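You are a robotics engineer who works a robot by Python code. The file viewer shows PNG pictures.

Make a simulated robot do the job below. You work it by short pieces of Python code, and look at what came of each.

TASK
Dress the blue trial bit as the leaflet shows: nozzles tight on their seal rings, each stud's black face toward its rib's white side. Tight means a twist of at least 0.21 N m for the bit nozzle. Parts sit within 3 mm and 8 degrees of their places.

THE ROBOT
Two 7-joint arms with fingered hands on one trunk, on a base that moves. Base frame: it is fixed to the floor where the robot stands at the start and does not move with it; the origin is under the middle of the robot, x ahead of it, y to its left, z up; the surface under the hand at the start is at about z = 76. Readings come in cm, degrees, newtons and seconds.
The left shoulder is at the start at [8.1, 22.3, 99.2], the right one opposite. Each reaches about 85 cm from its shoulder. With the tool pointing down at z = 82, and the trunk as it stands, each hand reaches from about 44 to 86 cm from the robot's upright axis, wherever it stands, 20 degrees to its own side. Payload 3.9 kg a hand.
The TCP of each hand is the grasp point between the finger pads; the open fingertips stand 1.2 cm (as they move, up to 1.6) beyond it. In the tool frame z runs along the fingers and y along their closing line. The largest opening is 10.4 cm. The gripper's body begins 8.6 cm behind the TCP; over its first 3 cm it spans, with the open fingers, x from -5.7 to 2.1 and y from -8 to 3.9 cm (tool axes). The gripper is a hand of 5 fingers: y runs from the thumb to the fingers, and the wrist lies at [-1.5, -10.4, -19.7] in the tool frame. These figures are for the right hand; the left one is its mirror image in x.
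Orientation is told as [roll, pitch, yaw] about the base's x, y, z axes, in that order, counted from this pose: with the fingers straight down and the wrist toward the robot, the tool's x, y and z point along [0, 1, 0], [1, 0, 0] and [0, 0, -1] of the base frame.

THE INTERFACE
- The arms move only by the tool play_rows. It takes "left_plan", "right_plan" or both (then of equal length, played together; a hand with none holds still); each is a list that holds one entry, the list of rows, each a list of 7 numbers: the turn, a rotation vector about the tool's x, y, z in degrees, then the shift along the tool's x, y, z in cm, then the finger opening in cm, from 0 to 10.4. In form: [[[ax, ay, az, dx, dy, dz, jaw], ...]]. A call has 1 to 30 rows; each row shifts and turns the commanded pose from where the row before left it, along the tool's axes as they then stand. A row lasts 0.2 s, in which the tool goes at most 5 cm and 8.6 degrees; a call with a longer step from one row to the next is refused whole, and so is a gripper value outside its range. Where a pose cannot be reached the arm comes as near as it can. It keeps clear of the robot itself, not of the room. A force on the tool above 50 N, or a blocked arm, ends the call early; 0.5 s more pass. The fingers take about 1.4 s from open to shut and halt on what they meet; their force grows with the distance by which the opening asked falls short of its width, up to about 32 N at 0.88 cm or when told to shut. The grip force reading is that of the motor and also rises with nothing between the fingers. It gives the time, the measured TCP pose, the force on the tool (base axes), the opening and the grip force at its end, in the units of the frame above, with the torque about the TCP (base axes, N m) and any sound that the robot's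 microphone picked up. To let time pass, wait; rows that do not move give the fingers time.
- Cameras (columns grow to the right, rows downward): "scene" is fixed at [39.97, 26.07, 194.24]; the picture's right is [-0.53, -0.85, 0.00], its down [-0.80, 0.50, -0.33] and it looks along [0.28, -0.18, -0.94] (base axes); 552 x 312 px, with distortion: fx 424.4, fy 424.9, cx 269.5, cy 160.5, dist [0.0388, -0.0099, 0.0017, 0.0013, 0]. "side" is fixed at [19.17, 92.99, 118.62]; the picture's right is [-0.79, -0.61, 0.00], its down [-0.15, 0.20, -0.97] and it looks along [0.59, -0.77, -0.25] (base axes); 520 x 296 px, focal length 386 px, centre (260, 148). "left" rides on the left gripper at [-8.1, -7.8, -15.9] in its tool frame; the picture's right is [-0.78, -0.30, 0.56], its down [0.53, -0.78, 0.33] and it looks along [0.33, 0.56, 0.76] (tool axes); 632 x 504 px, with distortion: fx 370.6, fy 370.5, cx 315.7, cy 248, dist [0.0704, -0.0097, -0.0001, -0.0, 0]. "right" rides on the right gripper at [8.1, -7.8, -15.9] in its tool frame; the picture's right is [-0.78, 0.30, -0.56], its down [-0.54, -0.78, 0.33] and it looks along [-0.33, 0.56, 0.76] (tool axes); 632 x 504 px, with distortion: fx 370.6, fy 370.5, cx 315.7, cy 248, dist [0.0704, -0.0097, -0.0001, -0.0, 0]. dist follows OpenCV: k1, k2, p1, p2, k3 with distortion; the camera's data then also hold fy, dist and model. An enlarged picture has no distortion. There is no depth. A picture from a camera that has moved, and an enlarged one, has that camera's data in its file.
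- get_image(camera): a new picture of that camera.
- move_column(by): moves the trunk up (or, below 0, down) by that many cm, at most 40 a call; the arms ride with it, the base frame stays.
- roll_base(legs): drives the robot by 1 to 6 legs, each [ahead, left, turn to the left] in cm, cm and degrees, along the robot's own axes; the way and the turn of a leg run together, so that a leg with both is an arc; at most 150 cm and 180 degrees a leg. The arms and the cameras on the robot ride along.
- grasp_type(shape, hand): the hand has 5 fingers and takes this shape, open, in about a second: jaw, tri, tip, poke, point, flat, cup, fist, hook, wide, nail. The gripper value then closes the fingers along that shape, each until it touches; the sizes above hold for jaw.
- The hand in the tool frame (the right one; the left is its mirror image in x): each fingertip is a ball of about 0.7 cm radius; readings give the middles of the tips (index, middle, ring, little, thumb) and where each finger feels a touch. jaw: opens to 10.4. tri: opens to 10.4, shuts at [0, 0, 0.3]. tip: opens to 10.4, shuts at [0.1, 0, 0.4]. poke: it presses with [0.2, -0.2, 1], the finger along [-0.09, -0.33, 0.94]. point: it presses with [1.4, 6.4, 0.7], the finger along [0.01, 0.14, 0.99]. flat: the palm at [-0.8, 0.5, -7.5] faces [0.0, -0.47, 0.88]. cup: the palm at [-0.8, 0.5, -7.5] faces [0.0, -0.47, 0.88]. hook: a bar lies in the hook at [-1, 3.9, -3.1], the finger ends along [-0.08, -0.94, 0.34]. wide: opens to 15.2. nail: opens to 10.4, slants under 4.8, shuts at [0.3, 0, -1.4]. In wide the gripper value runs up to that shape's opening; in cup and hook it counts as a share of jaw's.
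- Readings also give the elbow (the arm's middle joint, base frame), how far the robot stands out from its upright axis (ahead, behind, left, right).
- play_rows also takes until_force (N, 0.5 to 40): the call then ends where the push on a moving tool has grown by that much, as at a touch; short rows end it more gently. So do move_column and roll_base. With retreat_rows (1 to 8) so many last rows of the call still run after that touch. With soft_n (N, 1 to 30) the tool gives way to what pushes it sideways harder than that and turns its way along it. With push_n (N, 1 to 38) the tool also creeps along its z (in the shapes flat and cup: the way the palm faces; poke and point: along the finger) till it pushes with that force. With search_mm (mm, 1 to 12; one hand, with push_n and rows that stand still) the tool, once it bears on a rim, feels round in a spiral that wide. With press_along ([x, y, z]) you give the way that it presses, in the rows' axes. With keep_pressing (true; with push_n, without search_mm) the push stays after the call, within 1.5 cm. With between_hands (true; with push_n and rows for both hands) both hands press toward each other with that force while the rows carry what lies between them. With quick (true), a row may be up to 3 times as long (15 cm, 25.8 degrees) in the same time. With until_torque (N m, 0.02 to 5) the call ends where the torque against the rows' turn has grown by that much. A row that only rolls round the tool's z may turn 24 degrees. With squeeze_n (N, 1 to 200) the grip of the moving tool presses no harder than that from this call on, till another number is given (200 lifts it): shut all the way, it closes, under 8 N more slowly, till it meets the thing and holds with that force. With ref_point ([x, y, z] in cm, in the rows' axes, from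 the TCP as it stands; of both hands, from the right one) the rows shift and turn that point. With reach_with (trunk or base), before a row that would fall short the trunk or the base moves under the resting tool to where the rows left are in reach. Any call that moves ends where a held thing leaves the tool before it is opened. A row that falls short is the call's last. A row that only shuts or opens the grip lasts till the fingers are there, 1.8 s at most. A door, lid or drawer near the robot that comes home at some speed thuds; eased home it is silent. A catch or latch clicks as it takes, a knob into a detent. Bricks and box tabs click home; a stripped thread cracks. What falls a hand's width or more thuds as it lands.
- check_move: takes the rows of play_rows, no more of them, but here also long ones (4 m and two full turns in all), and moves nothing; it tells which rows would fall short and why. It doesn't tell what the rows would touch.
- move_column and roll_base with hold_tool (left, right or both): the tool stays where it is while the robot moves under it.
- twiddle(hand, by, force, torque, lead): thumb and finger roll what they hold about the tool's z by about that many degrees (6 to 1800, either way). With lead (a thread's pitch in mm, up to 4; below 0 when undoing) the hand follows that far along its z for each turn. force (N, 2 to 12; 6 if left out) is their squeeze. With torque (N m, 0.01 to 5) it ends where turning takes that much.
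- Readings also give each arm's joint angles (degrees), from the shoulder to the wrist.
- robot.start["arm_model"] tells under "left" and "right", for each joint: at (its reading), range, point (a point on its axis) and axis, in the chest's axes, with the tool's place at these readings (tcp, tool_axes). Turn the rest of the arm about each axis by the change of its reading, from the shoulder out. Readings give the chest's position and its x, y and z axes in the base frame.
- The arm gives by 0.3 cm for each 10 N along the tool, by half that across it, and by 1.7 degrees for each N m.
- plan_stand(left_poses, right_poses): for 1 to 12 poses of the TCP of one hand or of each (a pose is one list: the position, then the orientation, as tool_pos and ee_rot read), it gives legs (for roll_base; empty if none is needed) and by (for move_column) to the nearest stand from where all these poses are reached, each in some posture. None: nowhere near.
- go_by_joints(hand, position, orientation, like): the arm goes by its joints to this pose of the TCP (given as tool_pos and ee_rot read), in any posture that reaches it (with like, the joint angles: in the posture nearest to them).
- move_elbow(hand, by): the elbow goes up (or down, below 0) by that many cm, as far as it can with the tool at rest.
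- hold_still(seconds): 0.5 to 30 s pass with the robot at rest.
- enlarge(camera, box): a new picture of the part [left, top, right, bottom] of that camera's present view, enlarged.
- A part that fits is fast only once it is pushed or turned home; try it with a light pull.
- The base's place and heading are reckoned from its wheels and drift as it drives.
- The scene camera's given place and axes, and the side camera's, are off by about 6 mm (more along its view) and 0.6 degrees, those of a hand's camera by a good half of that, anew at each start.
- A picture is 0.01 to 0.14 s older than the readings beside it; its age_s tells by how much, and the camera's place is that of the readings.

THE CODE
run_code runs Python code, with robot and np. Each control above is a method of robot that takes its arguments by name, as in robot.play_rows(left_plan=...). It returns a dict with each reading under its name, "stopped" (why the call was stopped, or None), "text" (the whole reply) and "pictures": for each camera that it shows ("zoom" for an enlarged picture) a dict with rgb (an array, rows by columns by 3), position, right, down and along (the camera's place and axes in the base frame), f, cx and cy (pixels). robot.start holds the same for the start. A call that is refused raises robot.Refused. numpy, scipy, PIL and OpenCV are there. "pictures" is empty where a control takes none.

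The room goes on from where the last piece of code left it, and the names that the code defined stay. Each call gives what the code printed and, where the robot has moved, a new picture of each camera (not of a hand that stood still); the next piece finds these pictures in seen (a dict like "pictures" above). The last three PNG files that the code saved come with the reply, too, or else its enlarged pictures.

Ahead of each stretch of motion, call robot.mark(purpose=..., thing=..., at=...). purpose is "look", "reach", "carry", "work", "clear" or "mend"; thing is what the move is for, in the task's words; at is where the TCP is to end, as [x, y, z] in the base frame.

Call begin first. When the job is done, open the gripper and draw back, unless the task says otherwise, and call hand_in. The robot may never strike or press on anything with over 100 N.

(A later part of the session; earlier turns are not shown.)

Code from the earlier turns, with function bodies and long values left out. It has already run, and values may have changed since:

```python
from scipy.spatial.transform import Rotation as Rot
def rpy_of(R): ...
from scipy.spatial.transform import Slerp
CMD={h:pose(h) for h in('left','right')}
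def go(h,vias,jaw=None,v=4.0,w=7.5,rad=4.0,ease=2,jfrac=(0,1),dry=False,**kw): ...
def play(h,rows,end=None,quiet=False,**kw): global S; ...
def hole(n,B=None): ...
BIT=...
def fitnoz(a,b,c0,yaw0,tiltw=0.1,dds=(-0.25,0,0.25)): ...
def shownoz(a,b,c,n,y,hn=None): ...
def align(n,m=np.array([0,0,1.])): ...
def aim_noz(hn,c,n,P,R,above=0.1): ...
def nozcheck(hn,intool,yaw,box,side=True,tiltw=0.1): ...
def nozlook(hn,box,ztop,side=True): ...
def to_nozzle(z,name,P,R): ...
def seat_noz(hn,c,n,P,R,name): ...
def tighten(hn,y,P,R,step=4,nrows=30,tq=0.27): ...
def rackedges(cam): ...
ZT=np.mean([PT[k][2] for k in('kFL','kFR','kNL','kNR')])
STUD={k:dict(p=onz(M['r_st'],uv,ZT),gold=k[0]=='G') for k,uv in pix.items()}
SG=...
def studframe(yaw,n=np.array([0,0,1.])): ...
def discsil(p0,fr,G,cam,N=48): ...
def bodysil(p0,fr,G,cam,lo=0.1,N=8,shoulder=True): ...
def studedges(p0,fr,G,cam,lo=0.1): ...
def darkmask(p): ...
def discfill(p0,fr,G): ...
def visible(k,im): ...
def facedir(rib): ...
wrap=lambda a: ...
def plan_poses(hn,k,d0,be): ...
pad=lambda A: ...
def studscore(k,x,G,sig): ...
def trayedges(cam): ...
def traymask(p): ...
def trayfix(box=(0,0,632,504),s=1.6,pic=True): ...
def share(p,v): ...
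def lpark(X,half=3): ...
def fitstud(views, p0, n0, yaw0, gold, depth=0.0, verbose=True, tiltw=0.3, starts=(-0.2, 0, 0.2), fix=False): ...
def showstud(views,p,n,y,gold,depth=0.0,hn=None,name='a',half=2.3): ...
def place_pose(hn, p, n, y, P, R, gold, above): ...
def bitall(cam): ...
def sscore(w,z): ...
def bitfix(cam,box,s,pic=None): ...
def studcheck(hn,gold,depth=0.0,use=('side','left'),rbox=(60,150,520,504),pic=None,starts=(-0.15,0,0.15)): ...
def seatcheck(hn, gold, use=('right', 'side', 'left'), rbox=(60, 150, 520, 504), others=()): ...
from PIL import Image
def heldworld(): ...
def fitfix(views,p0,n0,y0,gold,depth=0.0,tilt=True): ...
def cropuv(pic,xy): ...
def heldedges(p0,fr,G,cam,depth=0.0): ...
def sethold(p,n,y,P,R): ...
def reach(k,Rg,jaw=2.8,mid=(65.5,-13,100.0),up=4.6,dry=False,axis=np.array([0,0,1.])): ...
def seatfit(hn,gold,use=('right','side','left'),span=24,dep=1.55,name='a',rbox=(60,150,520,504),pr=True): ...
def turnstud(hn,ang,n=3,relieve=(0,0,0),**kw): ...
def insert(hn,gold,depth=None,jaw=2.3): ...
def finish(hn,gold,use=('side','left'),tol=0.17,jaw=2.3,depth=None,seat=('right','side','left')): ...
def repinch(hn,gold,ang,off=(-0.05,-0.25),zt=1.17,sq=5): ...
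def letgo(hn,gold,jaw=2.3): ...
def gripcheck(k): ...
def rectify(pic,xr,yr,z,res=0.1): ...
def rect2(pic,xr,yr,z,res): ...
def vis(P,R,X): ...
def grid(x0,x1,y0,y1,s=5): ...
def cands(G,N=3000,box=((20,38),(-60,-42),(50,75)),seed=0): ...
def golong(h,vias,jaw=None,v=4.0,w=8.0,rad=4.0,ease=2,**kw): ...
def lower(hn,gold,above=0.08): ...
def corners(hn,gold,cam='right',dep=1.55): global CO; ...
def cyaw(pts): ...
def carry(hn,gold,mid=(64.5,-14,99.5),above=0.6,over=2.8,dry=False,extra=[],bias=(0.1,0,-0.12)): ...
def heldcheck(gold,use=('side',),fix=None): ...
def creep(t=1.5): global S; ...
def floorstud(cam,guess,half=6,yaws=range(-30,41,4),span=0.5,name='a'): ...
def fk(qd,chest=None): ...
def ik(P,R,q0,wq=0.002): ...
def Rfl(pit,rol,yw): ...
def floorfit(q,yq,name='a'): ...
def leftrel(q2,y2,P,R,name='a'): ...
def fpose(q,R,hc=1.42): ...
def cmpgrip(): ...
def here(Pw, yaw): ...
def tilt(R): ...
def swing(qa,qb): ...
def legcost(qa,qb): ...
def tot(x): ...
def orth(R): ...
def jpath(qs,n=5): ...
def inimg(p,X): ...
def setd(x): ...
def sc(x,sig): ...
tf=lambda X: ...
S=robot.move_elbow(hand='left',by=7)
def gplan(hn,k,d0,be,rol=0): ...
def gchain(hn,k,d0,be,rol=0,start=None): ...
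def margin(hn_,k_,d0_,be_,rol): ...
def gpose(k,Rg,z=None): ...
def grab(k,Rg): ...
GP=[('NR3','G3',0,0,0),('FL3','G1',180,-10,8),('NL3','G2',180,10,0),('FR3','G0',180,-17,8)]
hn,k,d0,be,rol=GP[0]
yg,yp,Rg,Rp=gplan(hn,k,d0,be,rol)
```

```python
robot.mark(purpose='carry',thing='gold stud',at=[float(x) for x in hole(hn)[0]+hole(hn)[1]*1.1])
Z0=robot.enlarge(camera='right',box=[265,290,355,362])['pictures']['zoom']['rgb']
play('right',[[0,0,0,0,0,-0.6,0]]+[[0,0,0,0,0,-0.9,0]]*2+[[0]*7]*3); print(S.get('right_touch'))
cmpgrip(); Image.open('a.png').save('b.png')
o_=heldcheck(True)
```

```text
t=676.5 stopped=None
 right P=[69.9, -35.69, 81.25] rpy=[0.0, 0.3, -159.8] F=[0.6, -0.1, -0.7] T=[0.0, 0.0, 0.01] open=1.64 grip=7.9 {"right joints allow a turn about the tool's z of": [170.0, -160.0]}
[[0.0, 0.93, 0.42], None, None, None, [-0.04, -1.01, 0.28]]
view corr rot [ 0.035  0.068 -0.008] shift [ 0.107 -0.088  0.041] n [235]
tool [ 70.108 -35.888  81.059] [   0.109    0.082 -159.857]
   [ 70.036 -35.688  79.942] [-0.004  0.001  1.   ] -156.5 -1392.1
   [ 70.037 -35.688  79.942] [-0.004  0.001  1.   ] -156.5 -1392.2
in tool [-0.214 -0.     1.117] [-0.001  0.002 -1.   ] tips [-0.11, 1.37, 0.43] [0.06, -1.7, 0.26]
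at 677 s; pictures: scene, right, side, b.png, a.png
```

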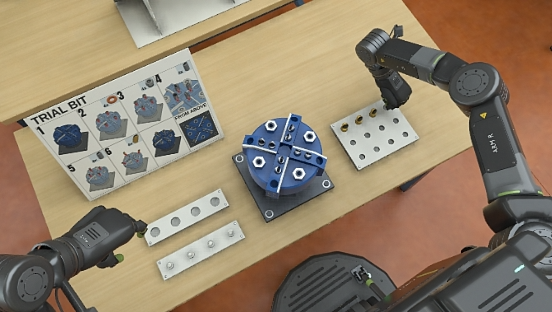

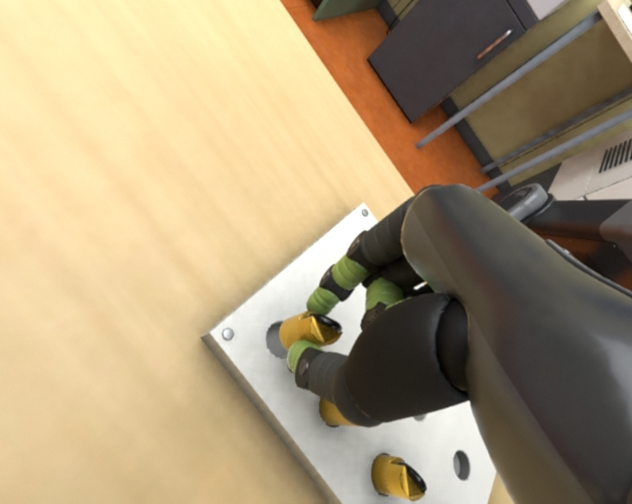

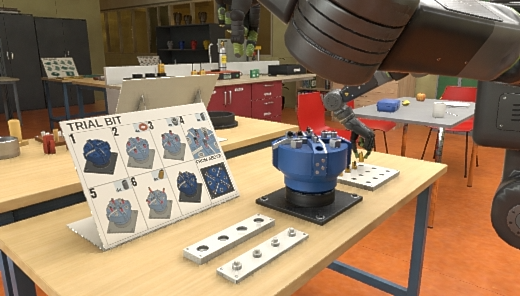

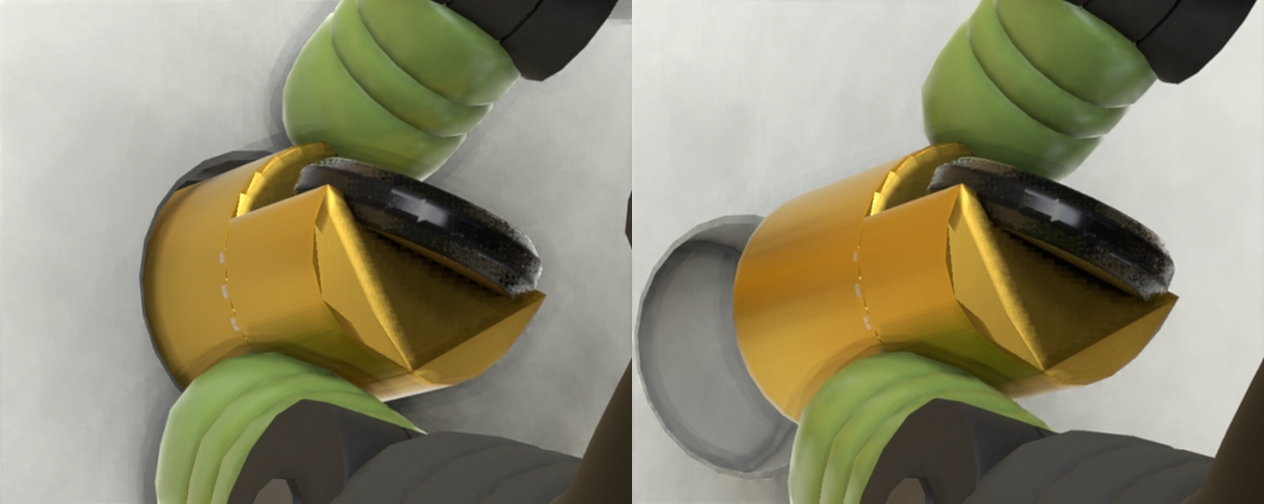

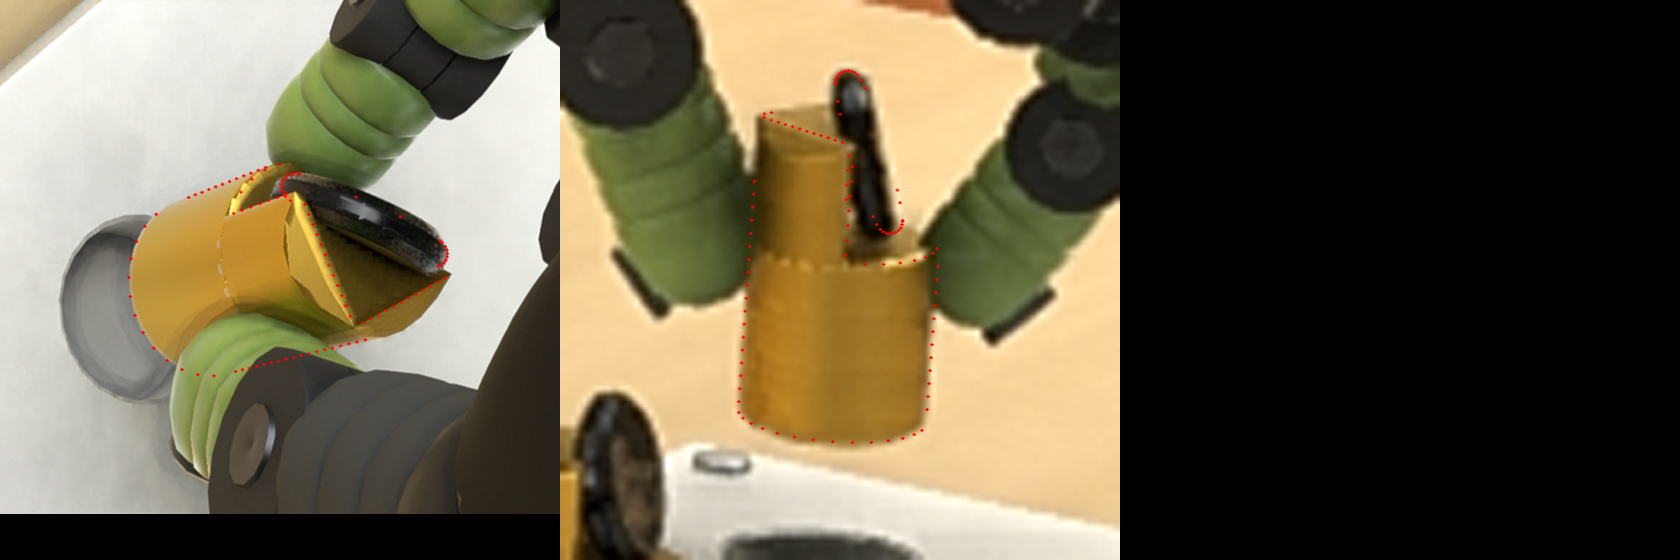

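```python
sethold(*o_)
print(BIT, SG)
p,n,y,P,R=heldworld(); Pp,Rp=place_pose(hn,p,n,y,P,R,True,0.6); print(Pp,rpy_of(Rp),hole(hn))
carry(hn,True,mid=(65,-16,99.5),over=3.2,dry=True)
```

```text
{'c': array([69.013,  2.027]), 'zd': 93.603, 'zr': np.float64(94.9988028141186), 'ang': np.float64(41.922892608405114), 'r1': np.float64(3.1045688385629946), 'r2': np.float64(5.81207795344582), 'rn': np.float64(7.21967833631727), 'r3': np.float64(9.122689071659963), 'z3': np.float64(94.24942463030902), 'tilt': np.float64(24.39914469432006), 'no': np.float64(1.3890978848396458), 'ni': np.float64(1.2948363223928046), 'nd': np.float64(0.12683588936191875), 'so': np.float64(0.9163211301688288), 'si': np.float64(0.8249796097165197), 'sd': np.float64(0.1220756523544093), 'go': np.float64(1.0682379360996102), 'gi': np.float64(0.9721061269698326), 'stag': np.float64(0.2057244886186365)} {False: {'rb': np.float64(0.7916523761883703), 'hs': np.float64(1.1582740241497327), 'f': np.float64(0.14377962414516096), 'h': np.float64(1.9228822428301913), 'r': np.float64(0.573542501391409), 't': np.float64(0.15594642452598265), 'tau': np.float64(18.96914963330574), 'lo': -0.8, 'zc': 2.18, 'lc': 0.805}, True: {'rb': np.float64(0.944333465552631), 'hs': np.float64(1.142567900887215), 'f': np.float64(0.17562565665145294), 'h': np.float64(2.096494693933995), 'r': np.float64(0.7492220856919583), 't': np.float64(0.12054366021198427), 'tau': np.float64(20.69898500956663), 'lo': -0.8, 'zc': 2.41, 'lc': 0.96}}
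[61.604 -4.64  96.63 ] [ 24.319   1.278 -51.206] (array([62.226, -4.068, 94.249]), array([-0.307, -0.276,  0.911]), np.float64(1.0682379360996102), np.float64(0.9721061269698326), np.float64(0.1220756523544093))
21 rows; every row is in reach
at 677 s; pictures: scene, side
```

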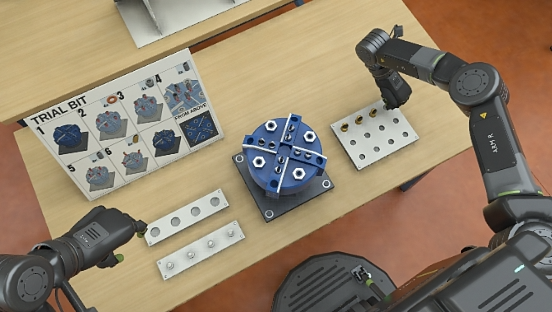

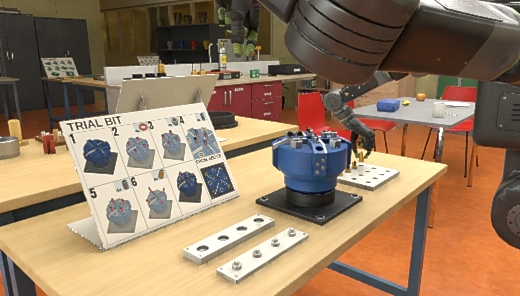

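```python
carry(hn,True,mid=(64,-16,99.5),over=3.2)
p,n,y,P,R=studcheck(hn,True,starts=(-0.1,0.1))
```

```text
t=681.2 stopped=None
 right P=[61.55, -4.66, 96.73] rpy=[24.8, 1.4, -51.2] F=[0.5, 0.4, -0.6] T=[0.03, -0.05, -0.01] open=1.64 grip=8.1 {"right joints allow a turn about the tool's z of": [220.0, -40.0]}
  err [-0.054 -0.02   0.1  ] [ 0.396 -0.299 -0.005]
view corr rot [ 0.015 -0.009  0.121] shift [0.142 0.098 0.025] n [465]
view corr rot [-0.028 -0.054  0.014] shift [-0.002  0.29  -0.006] n [701]
   [61.832 -4.271 95.622] [-0.301 -0.279  0.912] -46.6 -1448.1
   [61.833 -4.271 95.627] [-0.303 -0.277  0.912] -46.8 -1451.4
tool [61.629 -4.437 96.796] [ 24.842   1.341 -51.196] | tip lateral [0.043 0.193 0.073] height 0.63 tilt [0.038 0.255 0.09 ] yaw err 1.2 | in tool [-0.253  0.025  1.171] [ 0.011  0.005 -1.   ]
at 681 s; pictures: scene, right, side, a.png
```

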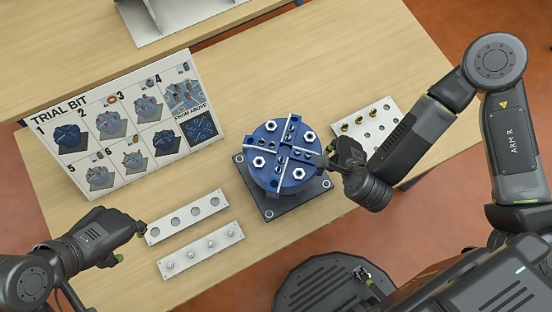

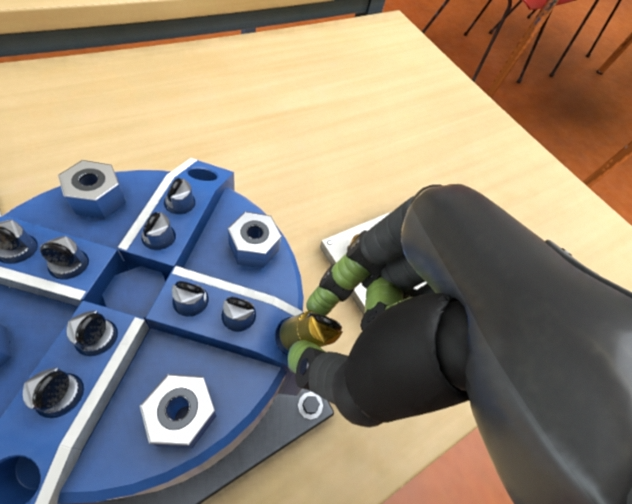

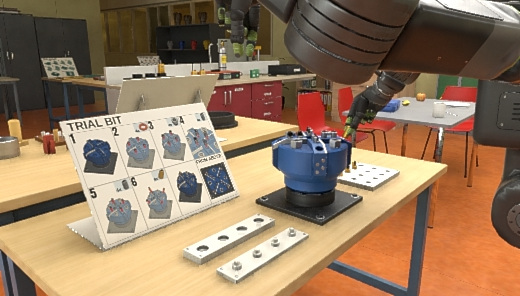

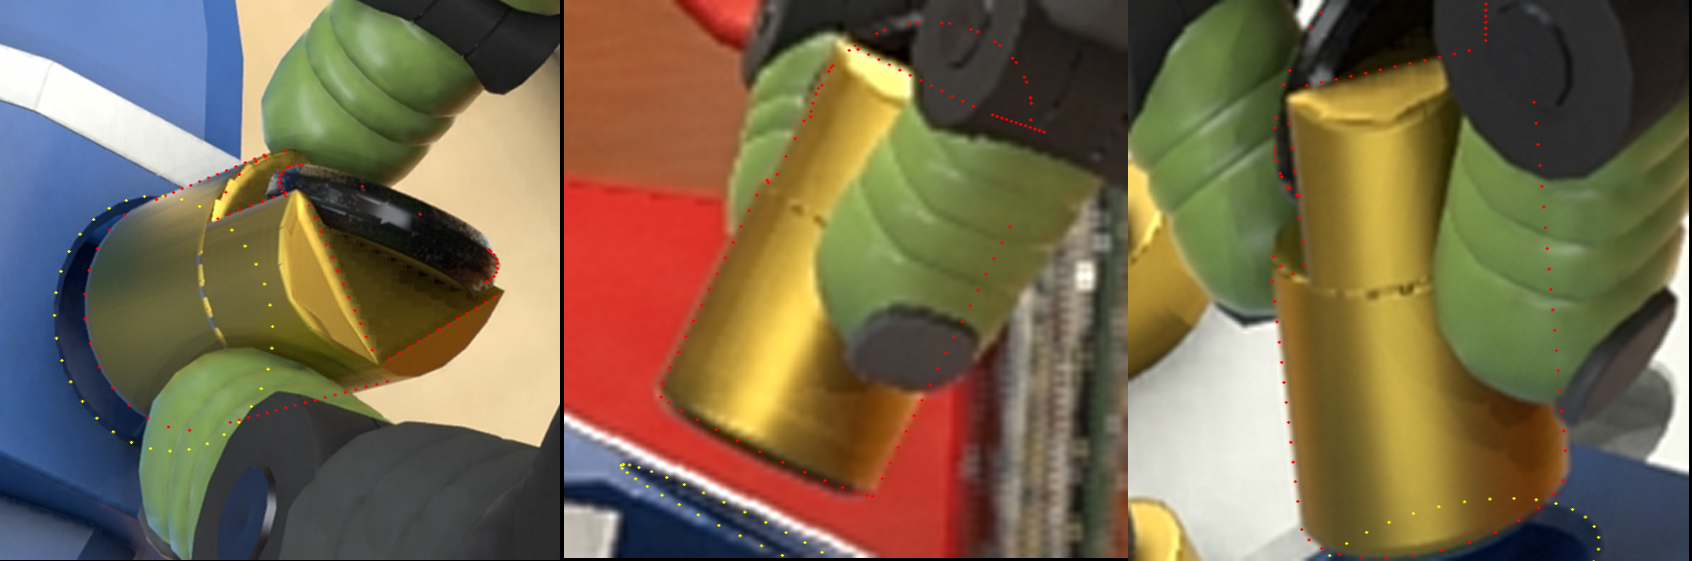

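```python
sethold(p,n,y,P,R)
ok=finish(hn,True,jaw=2.7)
print(ok)
```

```text
t=682.1 stopped=None
 right P=[61.56, -4.74, 96.2] rpy=[25.1, 1.4, -52.3] F=[-0.5, -0.7, -0.8] T=[0.0, 0.01, -0.01] open=1.64 grip=8.0 {"right joints allow a turn about the tool's z of": [220.0, -40.0]}
  err [-0.19  -0.261 -0.019] [-0.136 -0.252  0.107]
view corr rot [-0.055  0.048  0.125] shift [-0.045  0.147  0.076] n [449]
view corr rot [-0.093  0.031  0.067] shift [-0.078  0.052  0.026] n [630]
   [61.966 -4.32  95.131] [-0.31  -0.276  0.91 ] -47.4 -1349.5
   [61.969 -4.321 95.122] [-0.312 -0.279  0.908] -47.9 -1345.3
tool [61.759 -4.496 96.277] [ 25.271   1.507 -52.248] | tip lateral [0.035 0.011 0.015] height 0.15 tilt [ 0.004 -0.165 -0.049] yaw err 0.7 | in tool [-0.243  0.017  1.152] [ 0.014  0.004 -1.   ]
t=683.9 stopped=None
 right P=[62.01, -4.43, 95.28] rpy=[25.1, 1.4, -52.2] F=[-1.0, -0.9, -1.2] T=[0.01, 0.02, 0.01] open=1.63 grip=8.3 {"right joints allow a turn about the tool's z of": [220.0, -40.0]}
t=685.7 stopped=None
 right P=[61.92, -4.25, 95.43] rpy=[25.1, 1.4, -52.2] F=[-1.0, 0.1, 0.4] T=[0.03, -0.01, 0.0] open=2.81 grip=0.0 {"right joints allow a turn about the tool's z of": [220.0, -40.0]}
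view corr rot [-0.017 -0.026  0.089] shift [0.097 0.091 0.09 ] n [421]
view corr rot [-0.1    0.043  0.104] shift [-0.096  0.047  0.016] n [630]
NR3 yaw err 0.0 per view [(np.float64(1.0), 505, 121), (np.float64(-23.0), 647, 135), (np.float64(2.0), 596, 90)] shifts [0.05, 0.06, 0.04]
True
at 686 s; pictures: scene, right, side, a.png, b.png
```

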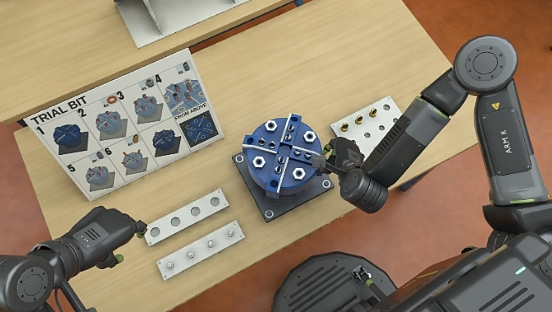

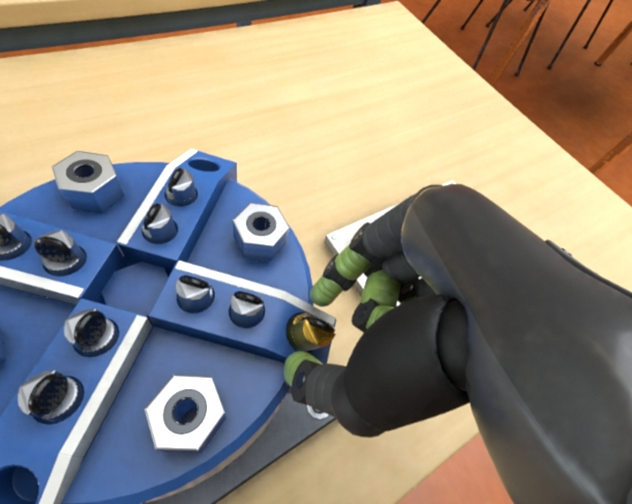

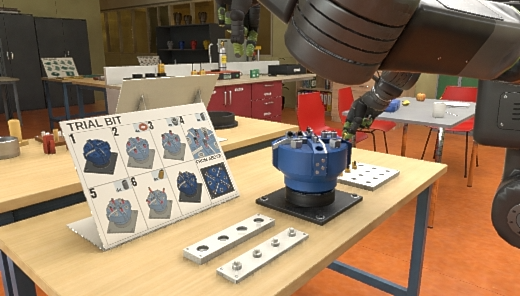

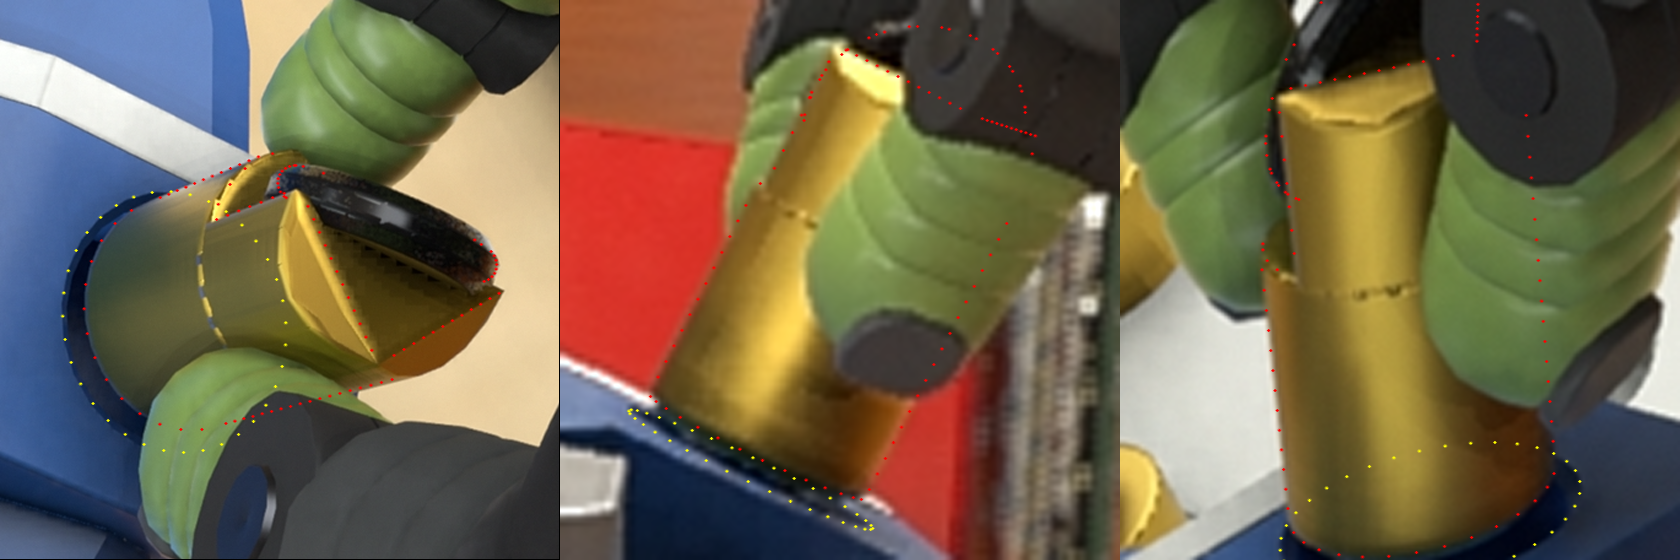

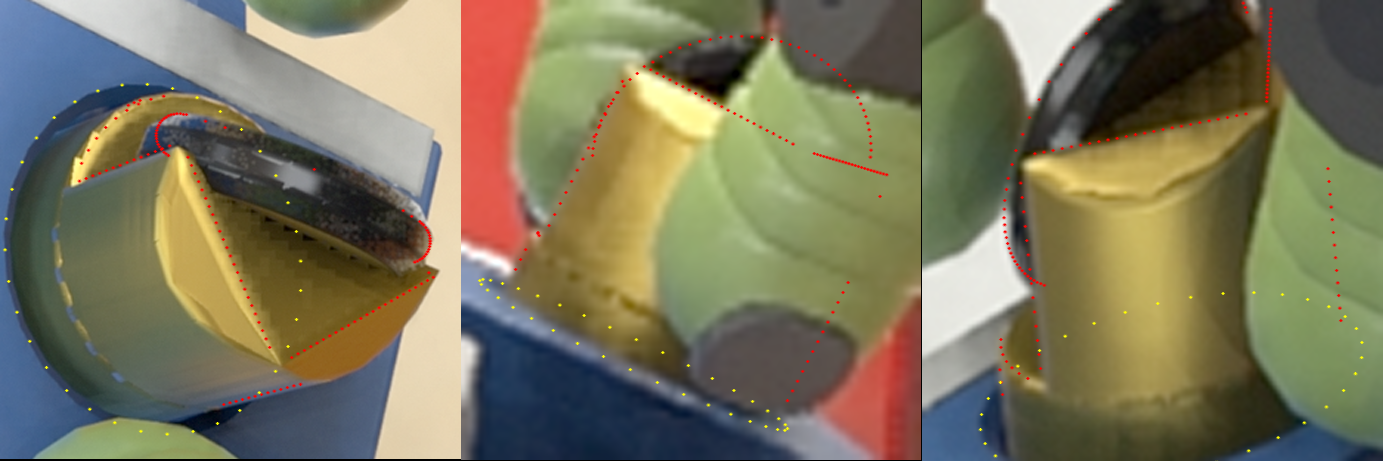

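```python
seatcheck(hn,True,use=('right','left'))
prev=hn
hn,k,d0,be,rol=GP[1]
yg,yp,Rg,Rp=gplan(hn,k,d0,be,rol); print(hn,k,yg,yp,rpy_of(Rg),rpy_of(Rp),gpose(k,Rg),STUD[k])
reach(k,Rg,jaw=3.1,mid=(64,-17,99),axis=hole(prev)[1],dry=True)
print(S['right_joints'] if 'right_joints' in S else [x for x in S])
```

```text
view corr rot [0.    0.001 0.098] shift [0.097 0.09  0.093] n [418]
view corr rot [-0.081  0.044  0.081] shift [-0.076  0.036  0.022] n [628]
   [62.414 -3.854 93.581] [-0.301 -0.29   0.908] -46.9 -913.6
NR3 depth 1.53 (on axis 1.50) lateral [-0.04   0.024 -0.006] tilt [0.787 0.31  0.36 ] yaw err 1.0
FL3 G1 5.510260912166473 -38.07710739159489 [8.   0.   5.51] [-16.071   4.114 -38.954] [ 70.519 -25.514  78.776] {'p': array([ 70.552, -25.647,  77.633]), 'gold': True, 'yaw': np.float64(175.51026091216647)}
14 rows; every row is in reach
['stopped', 'text', 'clock', 'left_tool_pos', 'left_ee_rot', 'left_force', 'left_mean force', 'left_ft_torque', 'left_opening', 'left_grip_force', 'left_shape', 'left_fingertips', 'left_joint angles', 'left_elbow', 'right_tool_pos', 'right_ee_rot', 'right_force', 'right_mean force', 'right_ft_torque', 'right_opening', 'right_grip_force', 'right_shape', 'right_fingertips', 'right_joint angles', 'right_elbow', "right joints allow a turn about the tool's z of", 'trunk travel left (down, up)', 'robot x, y, heading', 'stands out', 'chest position', 'chest axes', 'pictures']
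at 686 s; pictures: scene, side, a.png
```

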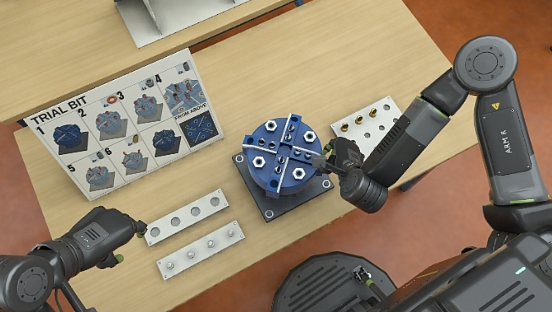

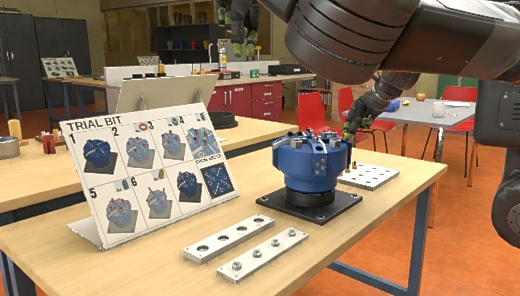

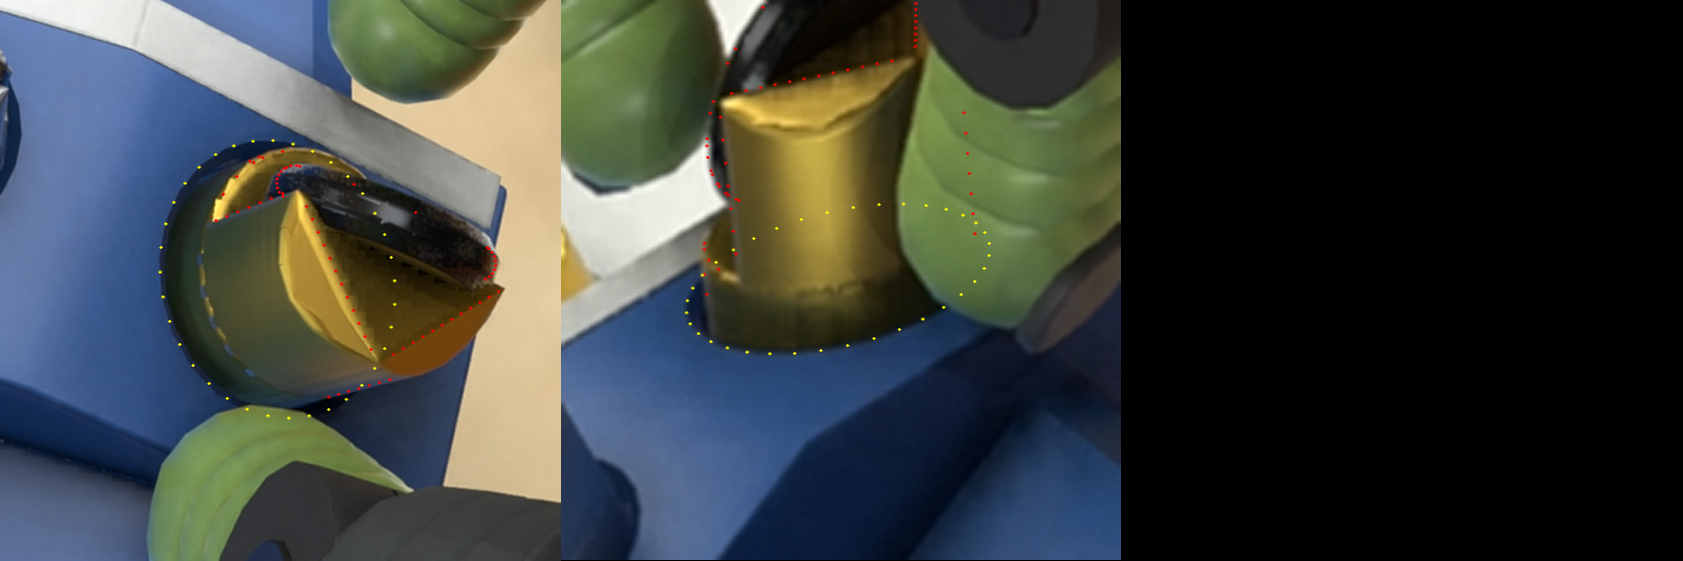

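```python
ok=reach(k,Rg,jaw=3.1,mid=(64.5,-16,99),axis=hole(prev)[1])
print(ok)
```

```text
t=689.0 stopped=None
 right P=[70.21, -25.81, 82.05] rpy=[8.0, 0.4, 5.4] F=[0.0, 0.5, -0.1] T=[-0.01, -0.02, 0.01] open=3.13 grip=0.0 {"right joints allow a turn about the tool's z of": [330.0, -10.0]}
  err [-0.309 -0.296  0.074] [-0.038  0.398 -0.11 ]
view corr rot [ 0.    -0.054  0.117] shift [0.019 0.13  0.075] n [338]
tool [ 70.041 -25.632  81.936] [8.048 0.322 5.423]
to correct [0.478 0.118 0.04 ]
True
at 689 s; pictures: scene, right, side, c.png
```

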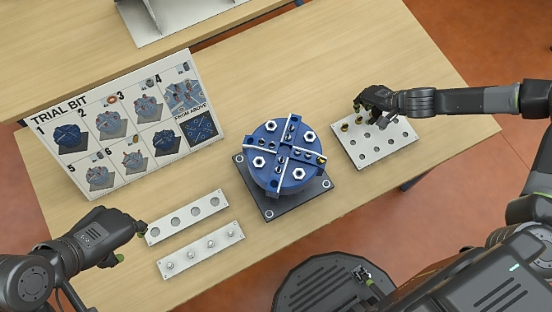

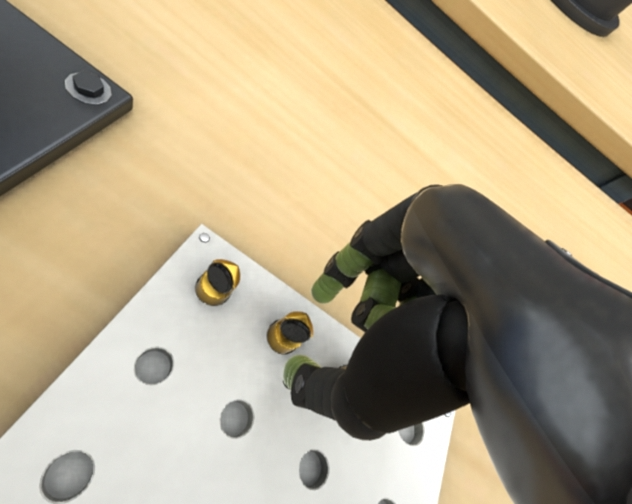

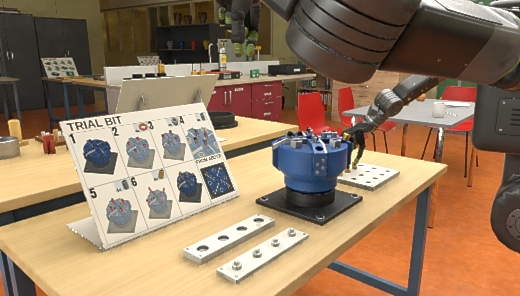

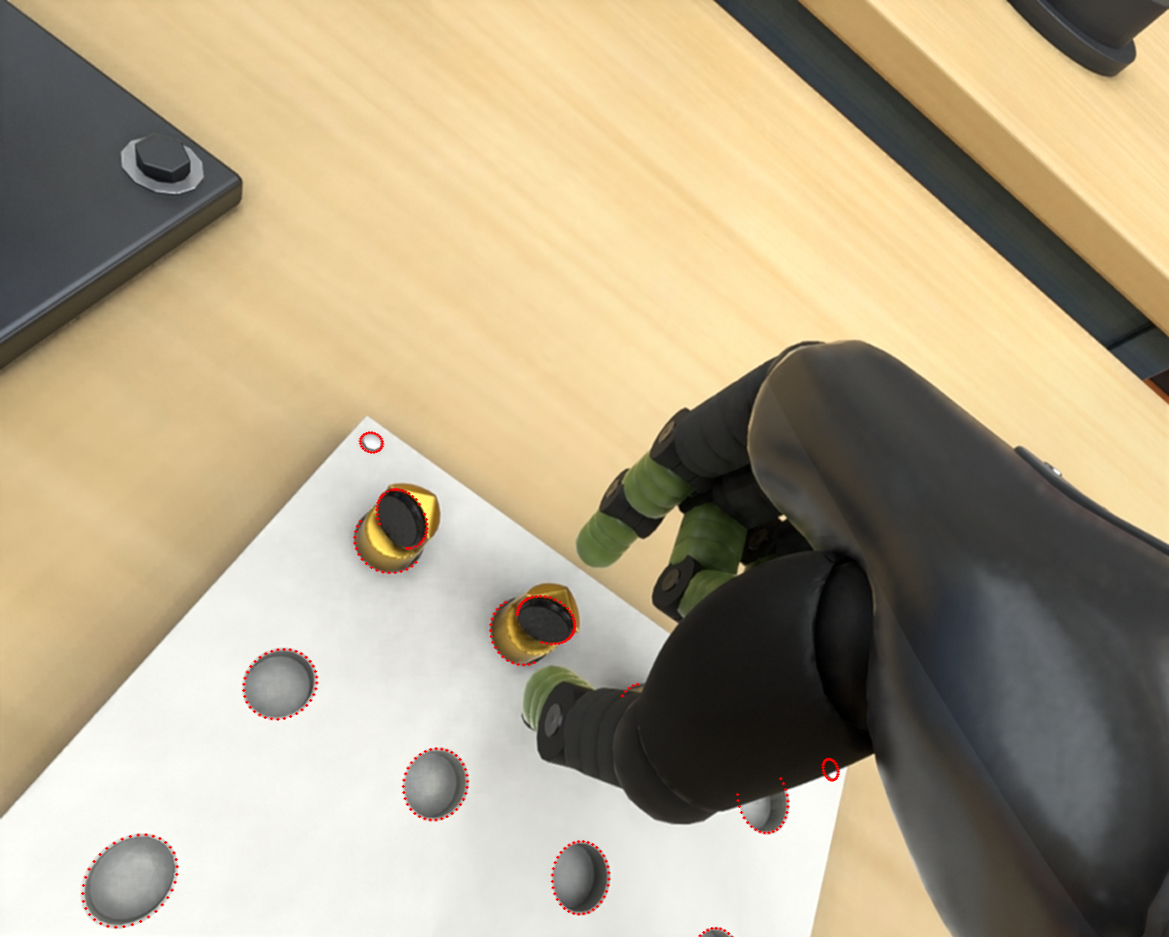

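```python
print(S['right_fingertips'])
Pg=gpose(k,Rg)
for t in S['right_fingertips']:
    t=np.array(t); w=Pg+Rg@t; print(w, 'to G2 axis',np.linalg.norm(w[:2]-STUD['G2']['p'][:2]).round(2),'above G2 top',(w[2]-0.7-ZT-2.8).round(2))
print(STUD['G2'],STUD['G0'],ZT)
```

```text
[[0.01, 2.2, 0.45], [-0.9, -0.4, -4.73], [-2.54, -0.69, -5.5], [-3.6, -0.9, -6.15], [-0.12, -2.31, 0.24]]
[ 72.702 -25.23   78.332] to G2 axis 5.92 above G2 top -2.8
[ 70.27  -27.095  83.335] to G2 axis 3.55 above G2 top 2.2
[ 70.147 -28.846  83.869] to G2 axis 1.8 above G2 top 2.74
[ 70.048 -30.001  84.365] to G2 axis 0.69 above G2 top 3.23
[ 68.228 -25.821  78.522] to G2 axis 5.24 above G2 top -2.61
{'p': array([ 70.292, -30.641,  77.633]), 'gold': True, 'yaw': np.float64(184.84914864908342)} {'p': array([ 70.815, -20.65 ,  77.633]), 'gold': True, 'yaw': np.float64(156.80455933708745)} 77.63332317259196
at 689 s; pictures: none, as the robot has not moved
```

```python
ok=grab(k,Rg); print(ok, S.get('right_touch'))
```

```text
t=690.8 stopped=None
 right P=[70.7, -25.8, 78.9] rpy=[7.6, 0.1, 5.5] F=[0.0, 0.6, 0.0] T=[-0.02, 0.01, 0.03] open=3.13 grip=0.0 {"right joints allow a turn about the tool's z of": [330.0, -10.0]}
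  err [ 0.181 -0.286  0.024] [-0.408  0.061 -0.01 ]
view corr rot [-0.057  0.002  0.089] shift [-0.107  0.085  0.061] n [273]
tool [ 70.615 -25.632  78.832] [7.734 0.064 5.28 ]
last step [-0.096  0.118 -0.056]
t=692.9 stopped=None
 right P=[70.65, -25.77, 78.79] rpy=[7.6, 0.1, 5.4] F=[1.1, -0.5, 0.7] T=[0.01, 0.04, 0.01] open=1.5 grip=7.8 {"right joints allow a turn about the tool's z of": [330.0, -10.0]}
view corr rot [-0.061  0.012  0.056] shift [ 0.007  0.036 -0.014] n [257]
tool [ 70.544 -25.522  78.692] [7.811 0.049 5.349]
in tool [-0.267 -0.002  1.032] tips [0.0, 1.3, 0.39] [0.01, -1.49, 0.28]
True [[-0.06, 0.89, 0.35], None, None, None, [0.04, -1.05, 0.28]]
at 693 s; pictures: scene, right, side, a.png
```

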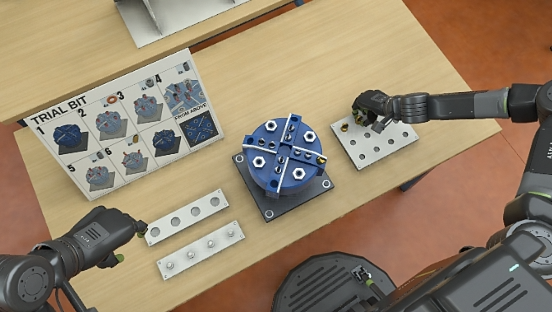

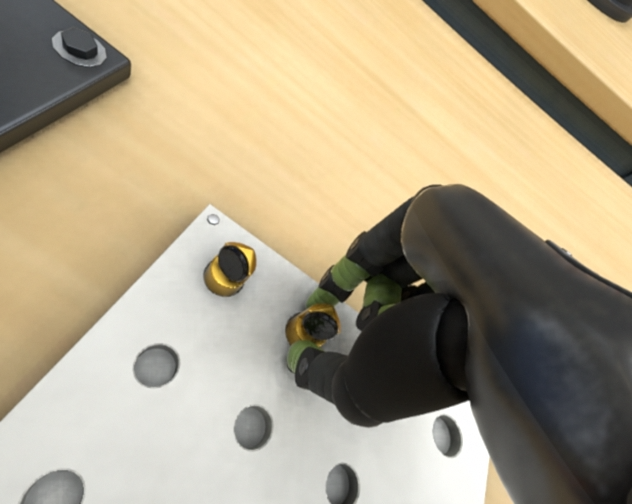

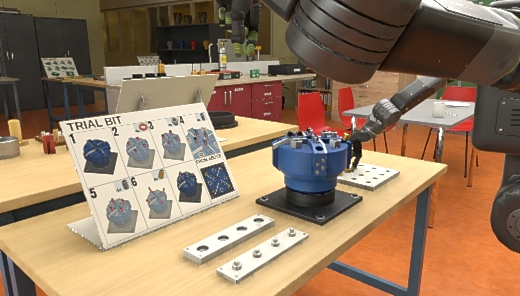

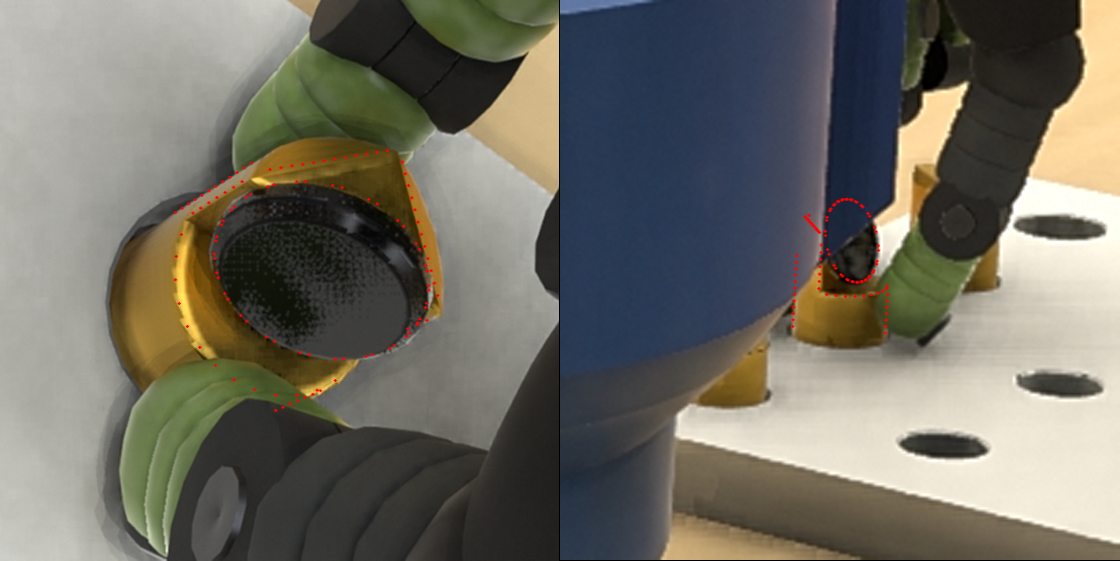

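```python
P,R=CMD['right']
robot.mark(purpose='carry',thing='gold stud',at=[float(x) for x in hole(hn)[0]+hole(hn)[1]*1.1])
go('right',[(P+[0,0,2.3],R)],v=0.8,ease=0,until_force=6)
o_=heldcheck(True,use=())
print(S.get('right_touch'))
sethold(*o_)
p,n,y,P,R=heldworld(); Pp,Rp=place_pose(hn,p,n,y,P,R,True,0.6); print(Pp,rpy_of(Rp),hole(hn))
```

```text
t=694.3 stopped=None
 right P=[70.53, -25.63, 81.05] rpy=[7.6, 0.1, 5.4] F=[0.0, 0.3, -1.8] T=[-0.01, -0.01, 0.02] open=1.49 grip=8.0 {"right joints allow a turn about the tool's z of": [330.0, -10.0]}
  err [-0.014 -0.108  0.058] [-0.215  0.031  0.051]
view corr rot [-0.044  0.021  0.078] shift [-0.065  0.006 -0.018] n [290]
tool [ 70.522 -25.587  81.017] [7.868 0.11  5.338]
   [ 70.499 -25.713  80.055] [-0.02   0.018  1.   ] 176.5 -672.4
   [ 70.63  -25.774  79.738] [-0.001 -0.004  1.   ] 174.1 -639.3
in tool [-0.254 -0.033  0.936] [ 0.156 -0.02  -0.988] tips [0.0, 1.3, 0.39] [0.01, -1.49, 0.28]
[[-0.01, 0.9, 0.33], None, None, None, [0.0, -1.04, 0.29]]
[76.626  8.816 96.356] [-15.18    4.669 -40.493] (array([75.801,  8.123, 94.249]), array([0.307, 0.276, 0.911]), np.float64(1.0682379360996102), np.float64(0.9721061269698326), np.float64(0.1220756523544093))
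at 694 s; pictures: scene, right, side, a.png
```

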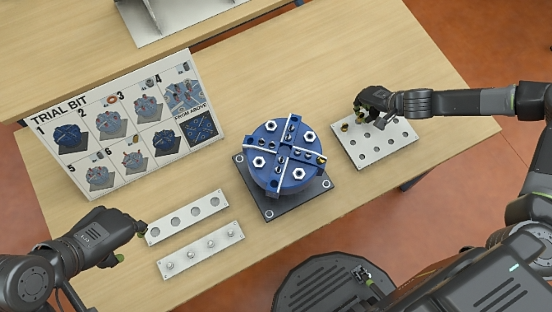

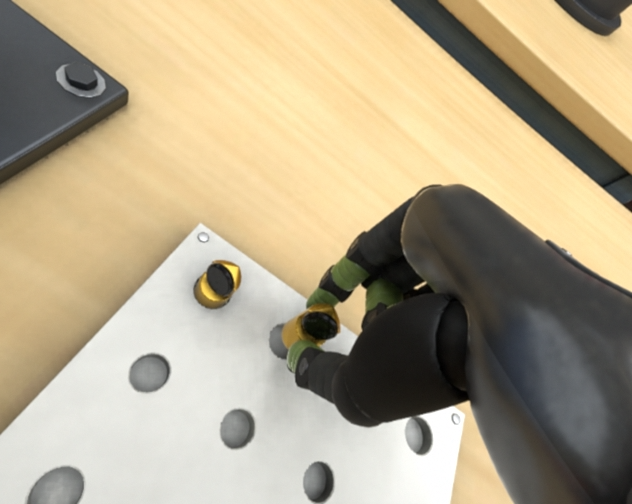

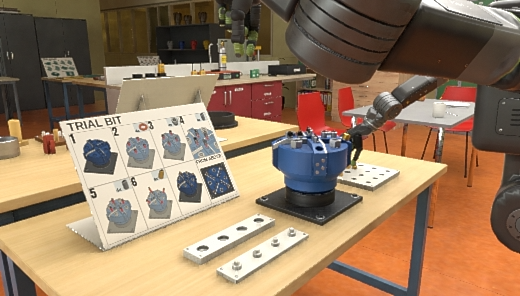

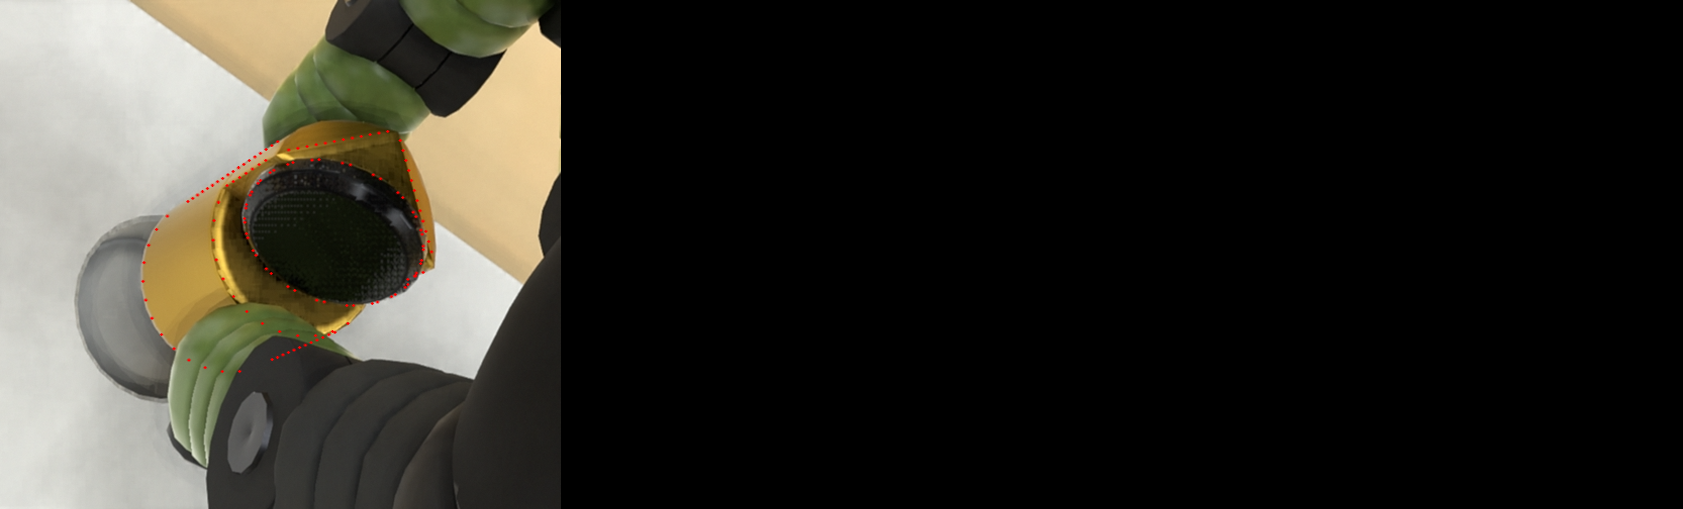

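```python
p,n,y,P,R=o_
p=P+R@np.array([-0.262,-0.015,1.03]); n=np.array([-0.008,0.006,1.0]); n/=np.linalg.norm(n); sethold(p,n,175.8,P,R)
ex=[((73.0,0.5,102.0),Slerp([0,1],Rot.from_matrix([R,Rp]))(0.85).as_matrix())]
carry(hn,True,mid=(68.5,-15,100.5),over=4.0,extra=ex,dry=True)
```

```text
18 rows; every row is in reach
at 694 s; pictures: scene, side
```

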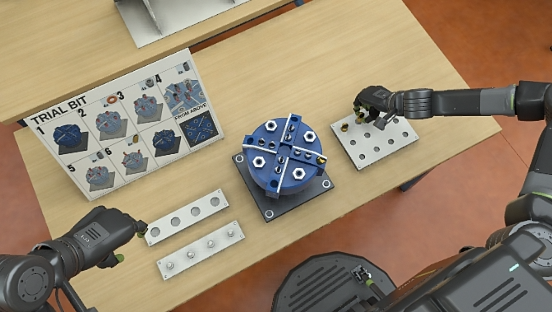

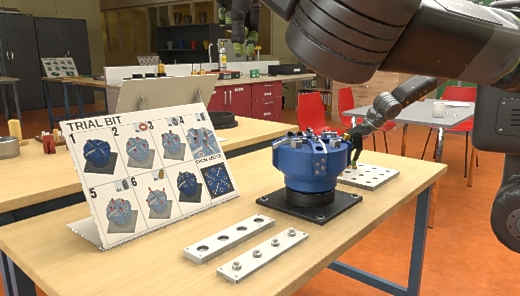

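```python
carry(hn,True,mid=(68.5,-15,100.5),over=4.0,extra=ex)
p,n,y,P,R=studcheck(hn,True,starts=(-0.1,0.1))
```

```text
t=698.4 stopped=None
 right P=[76.77, 8.94, 96.55] rpy=[-15.9, 4.3, -39.6] F=[0.2, 0.3, -0.6] T=[-0.01, 0.01, 0.01] open=1.49 grip=8.0 {"right joints allow a turn about the tool's z of": [10.0, -80.0]}
  err [0.133 0.074 0.11 ] [-0.1   -0.065 -0.003]
view corr rot [ 0.126 -0.05   0.137] shift [-0.065 -0.052 -0.094] n [189]
view corr rot [-0.099 -0.107  0.076] shift [0.004 0.069 0.009] n [589]
   [76.274  8.729 95.643] [0.292 0.28  0.914] 132.3 -1659.2
   [76.274  8.725 95.638] [0.293 0.279 0.915] 132.8 -1664.8
tool [76.595  9.018 96.487] [-15.615   4.271 -39.358] | tip lateral [-0.     0.165 -0.05 ] height 0.78 tilt [-0.084 -0.815  0.275] yaw err 0.7 | in tool [-0.185  0.001  0.936] [ 0.14  -0.018 -0.99 ]
at 698 s; pictures: scene, right, side, a.png
```

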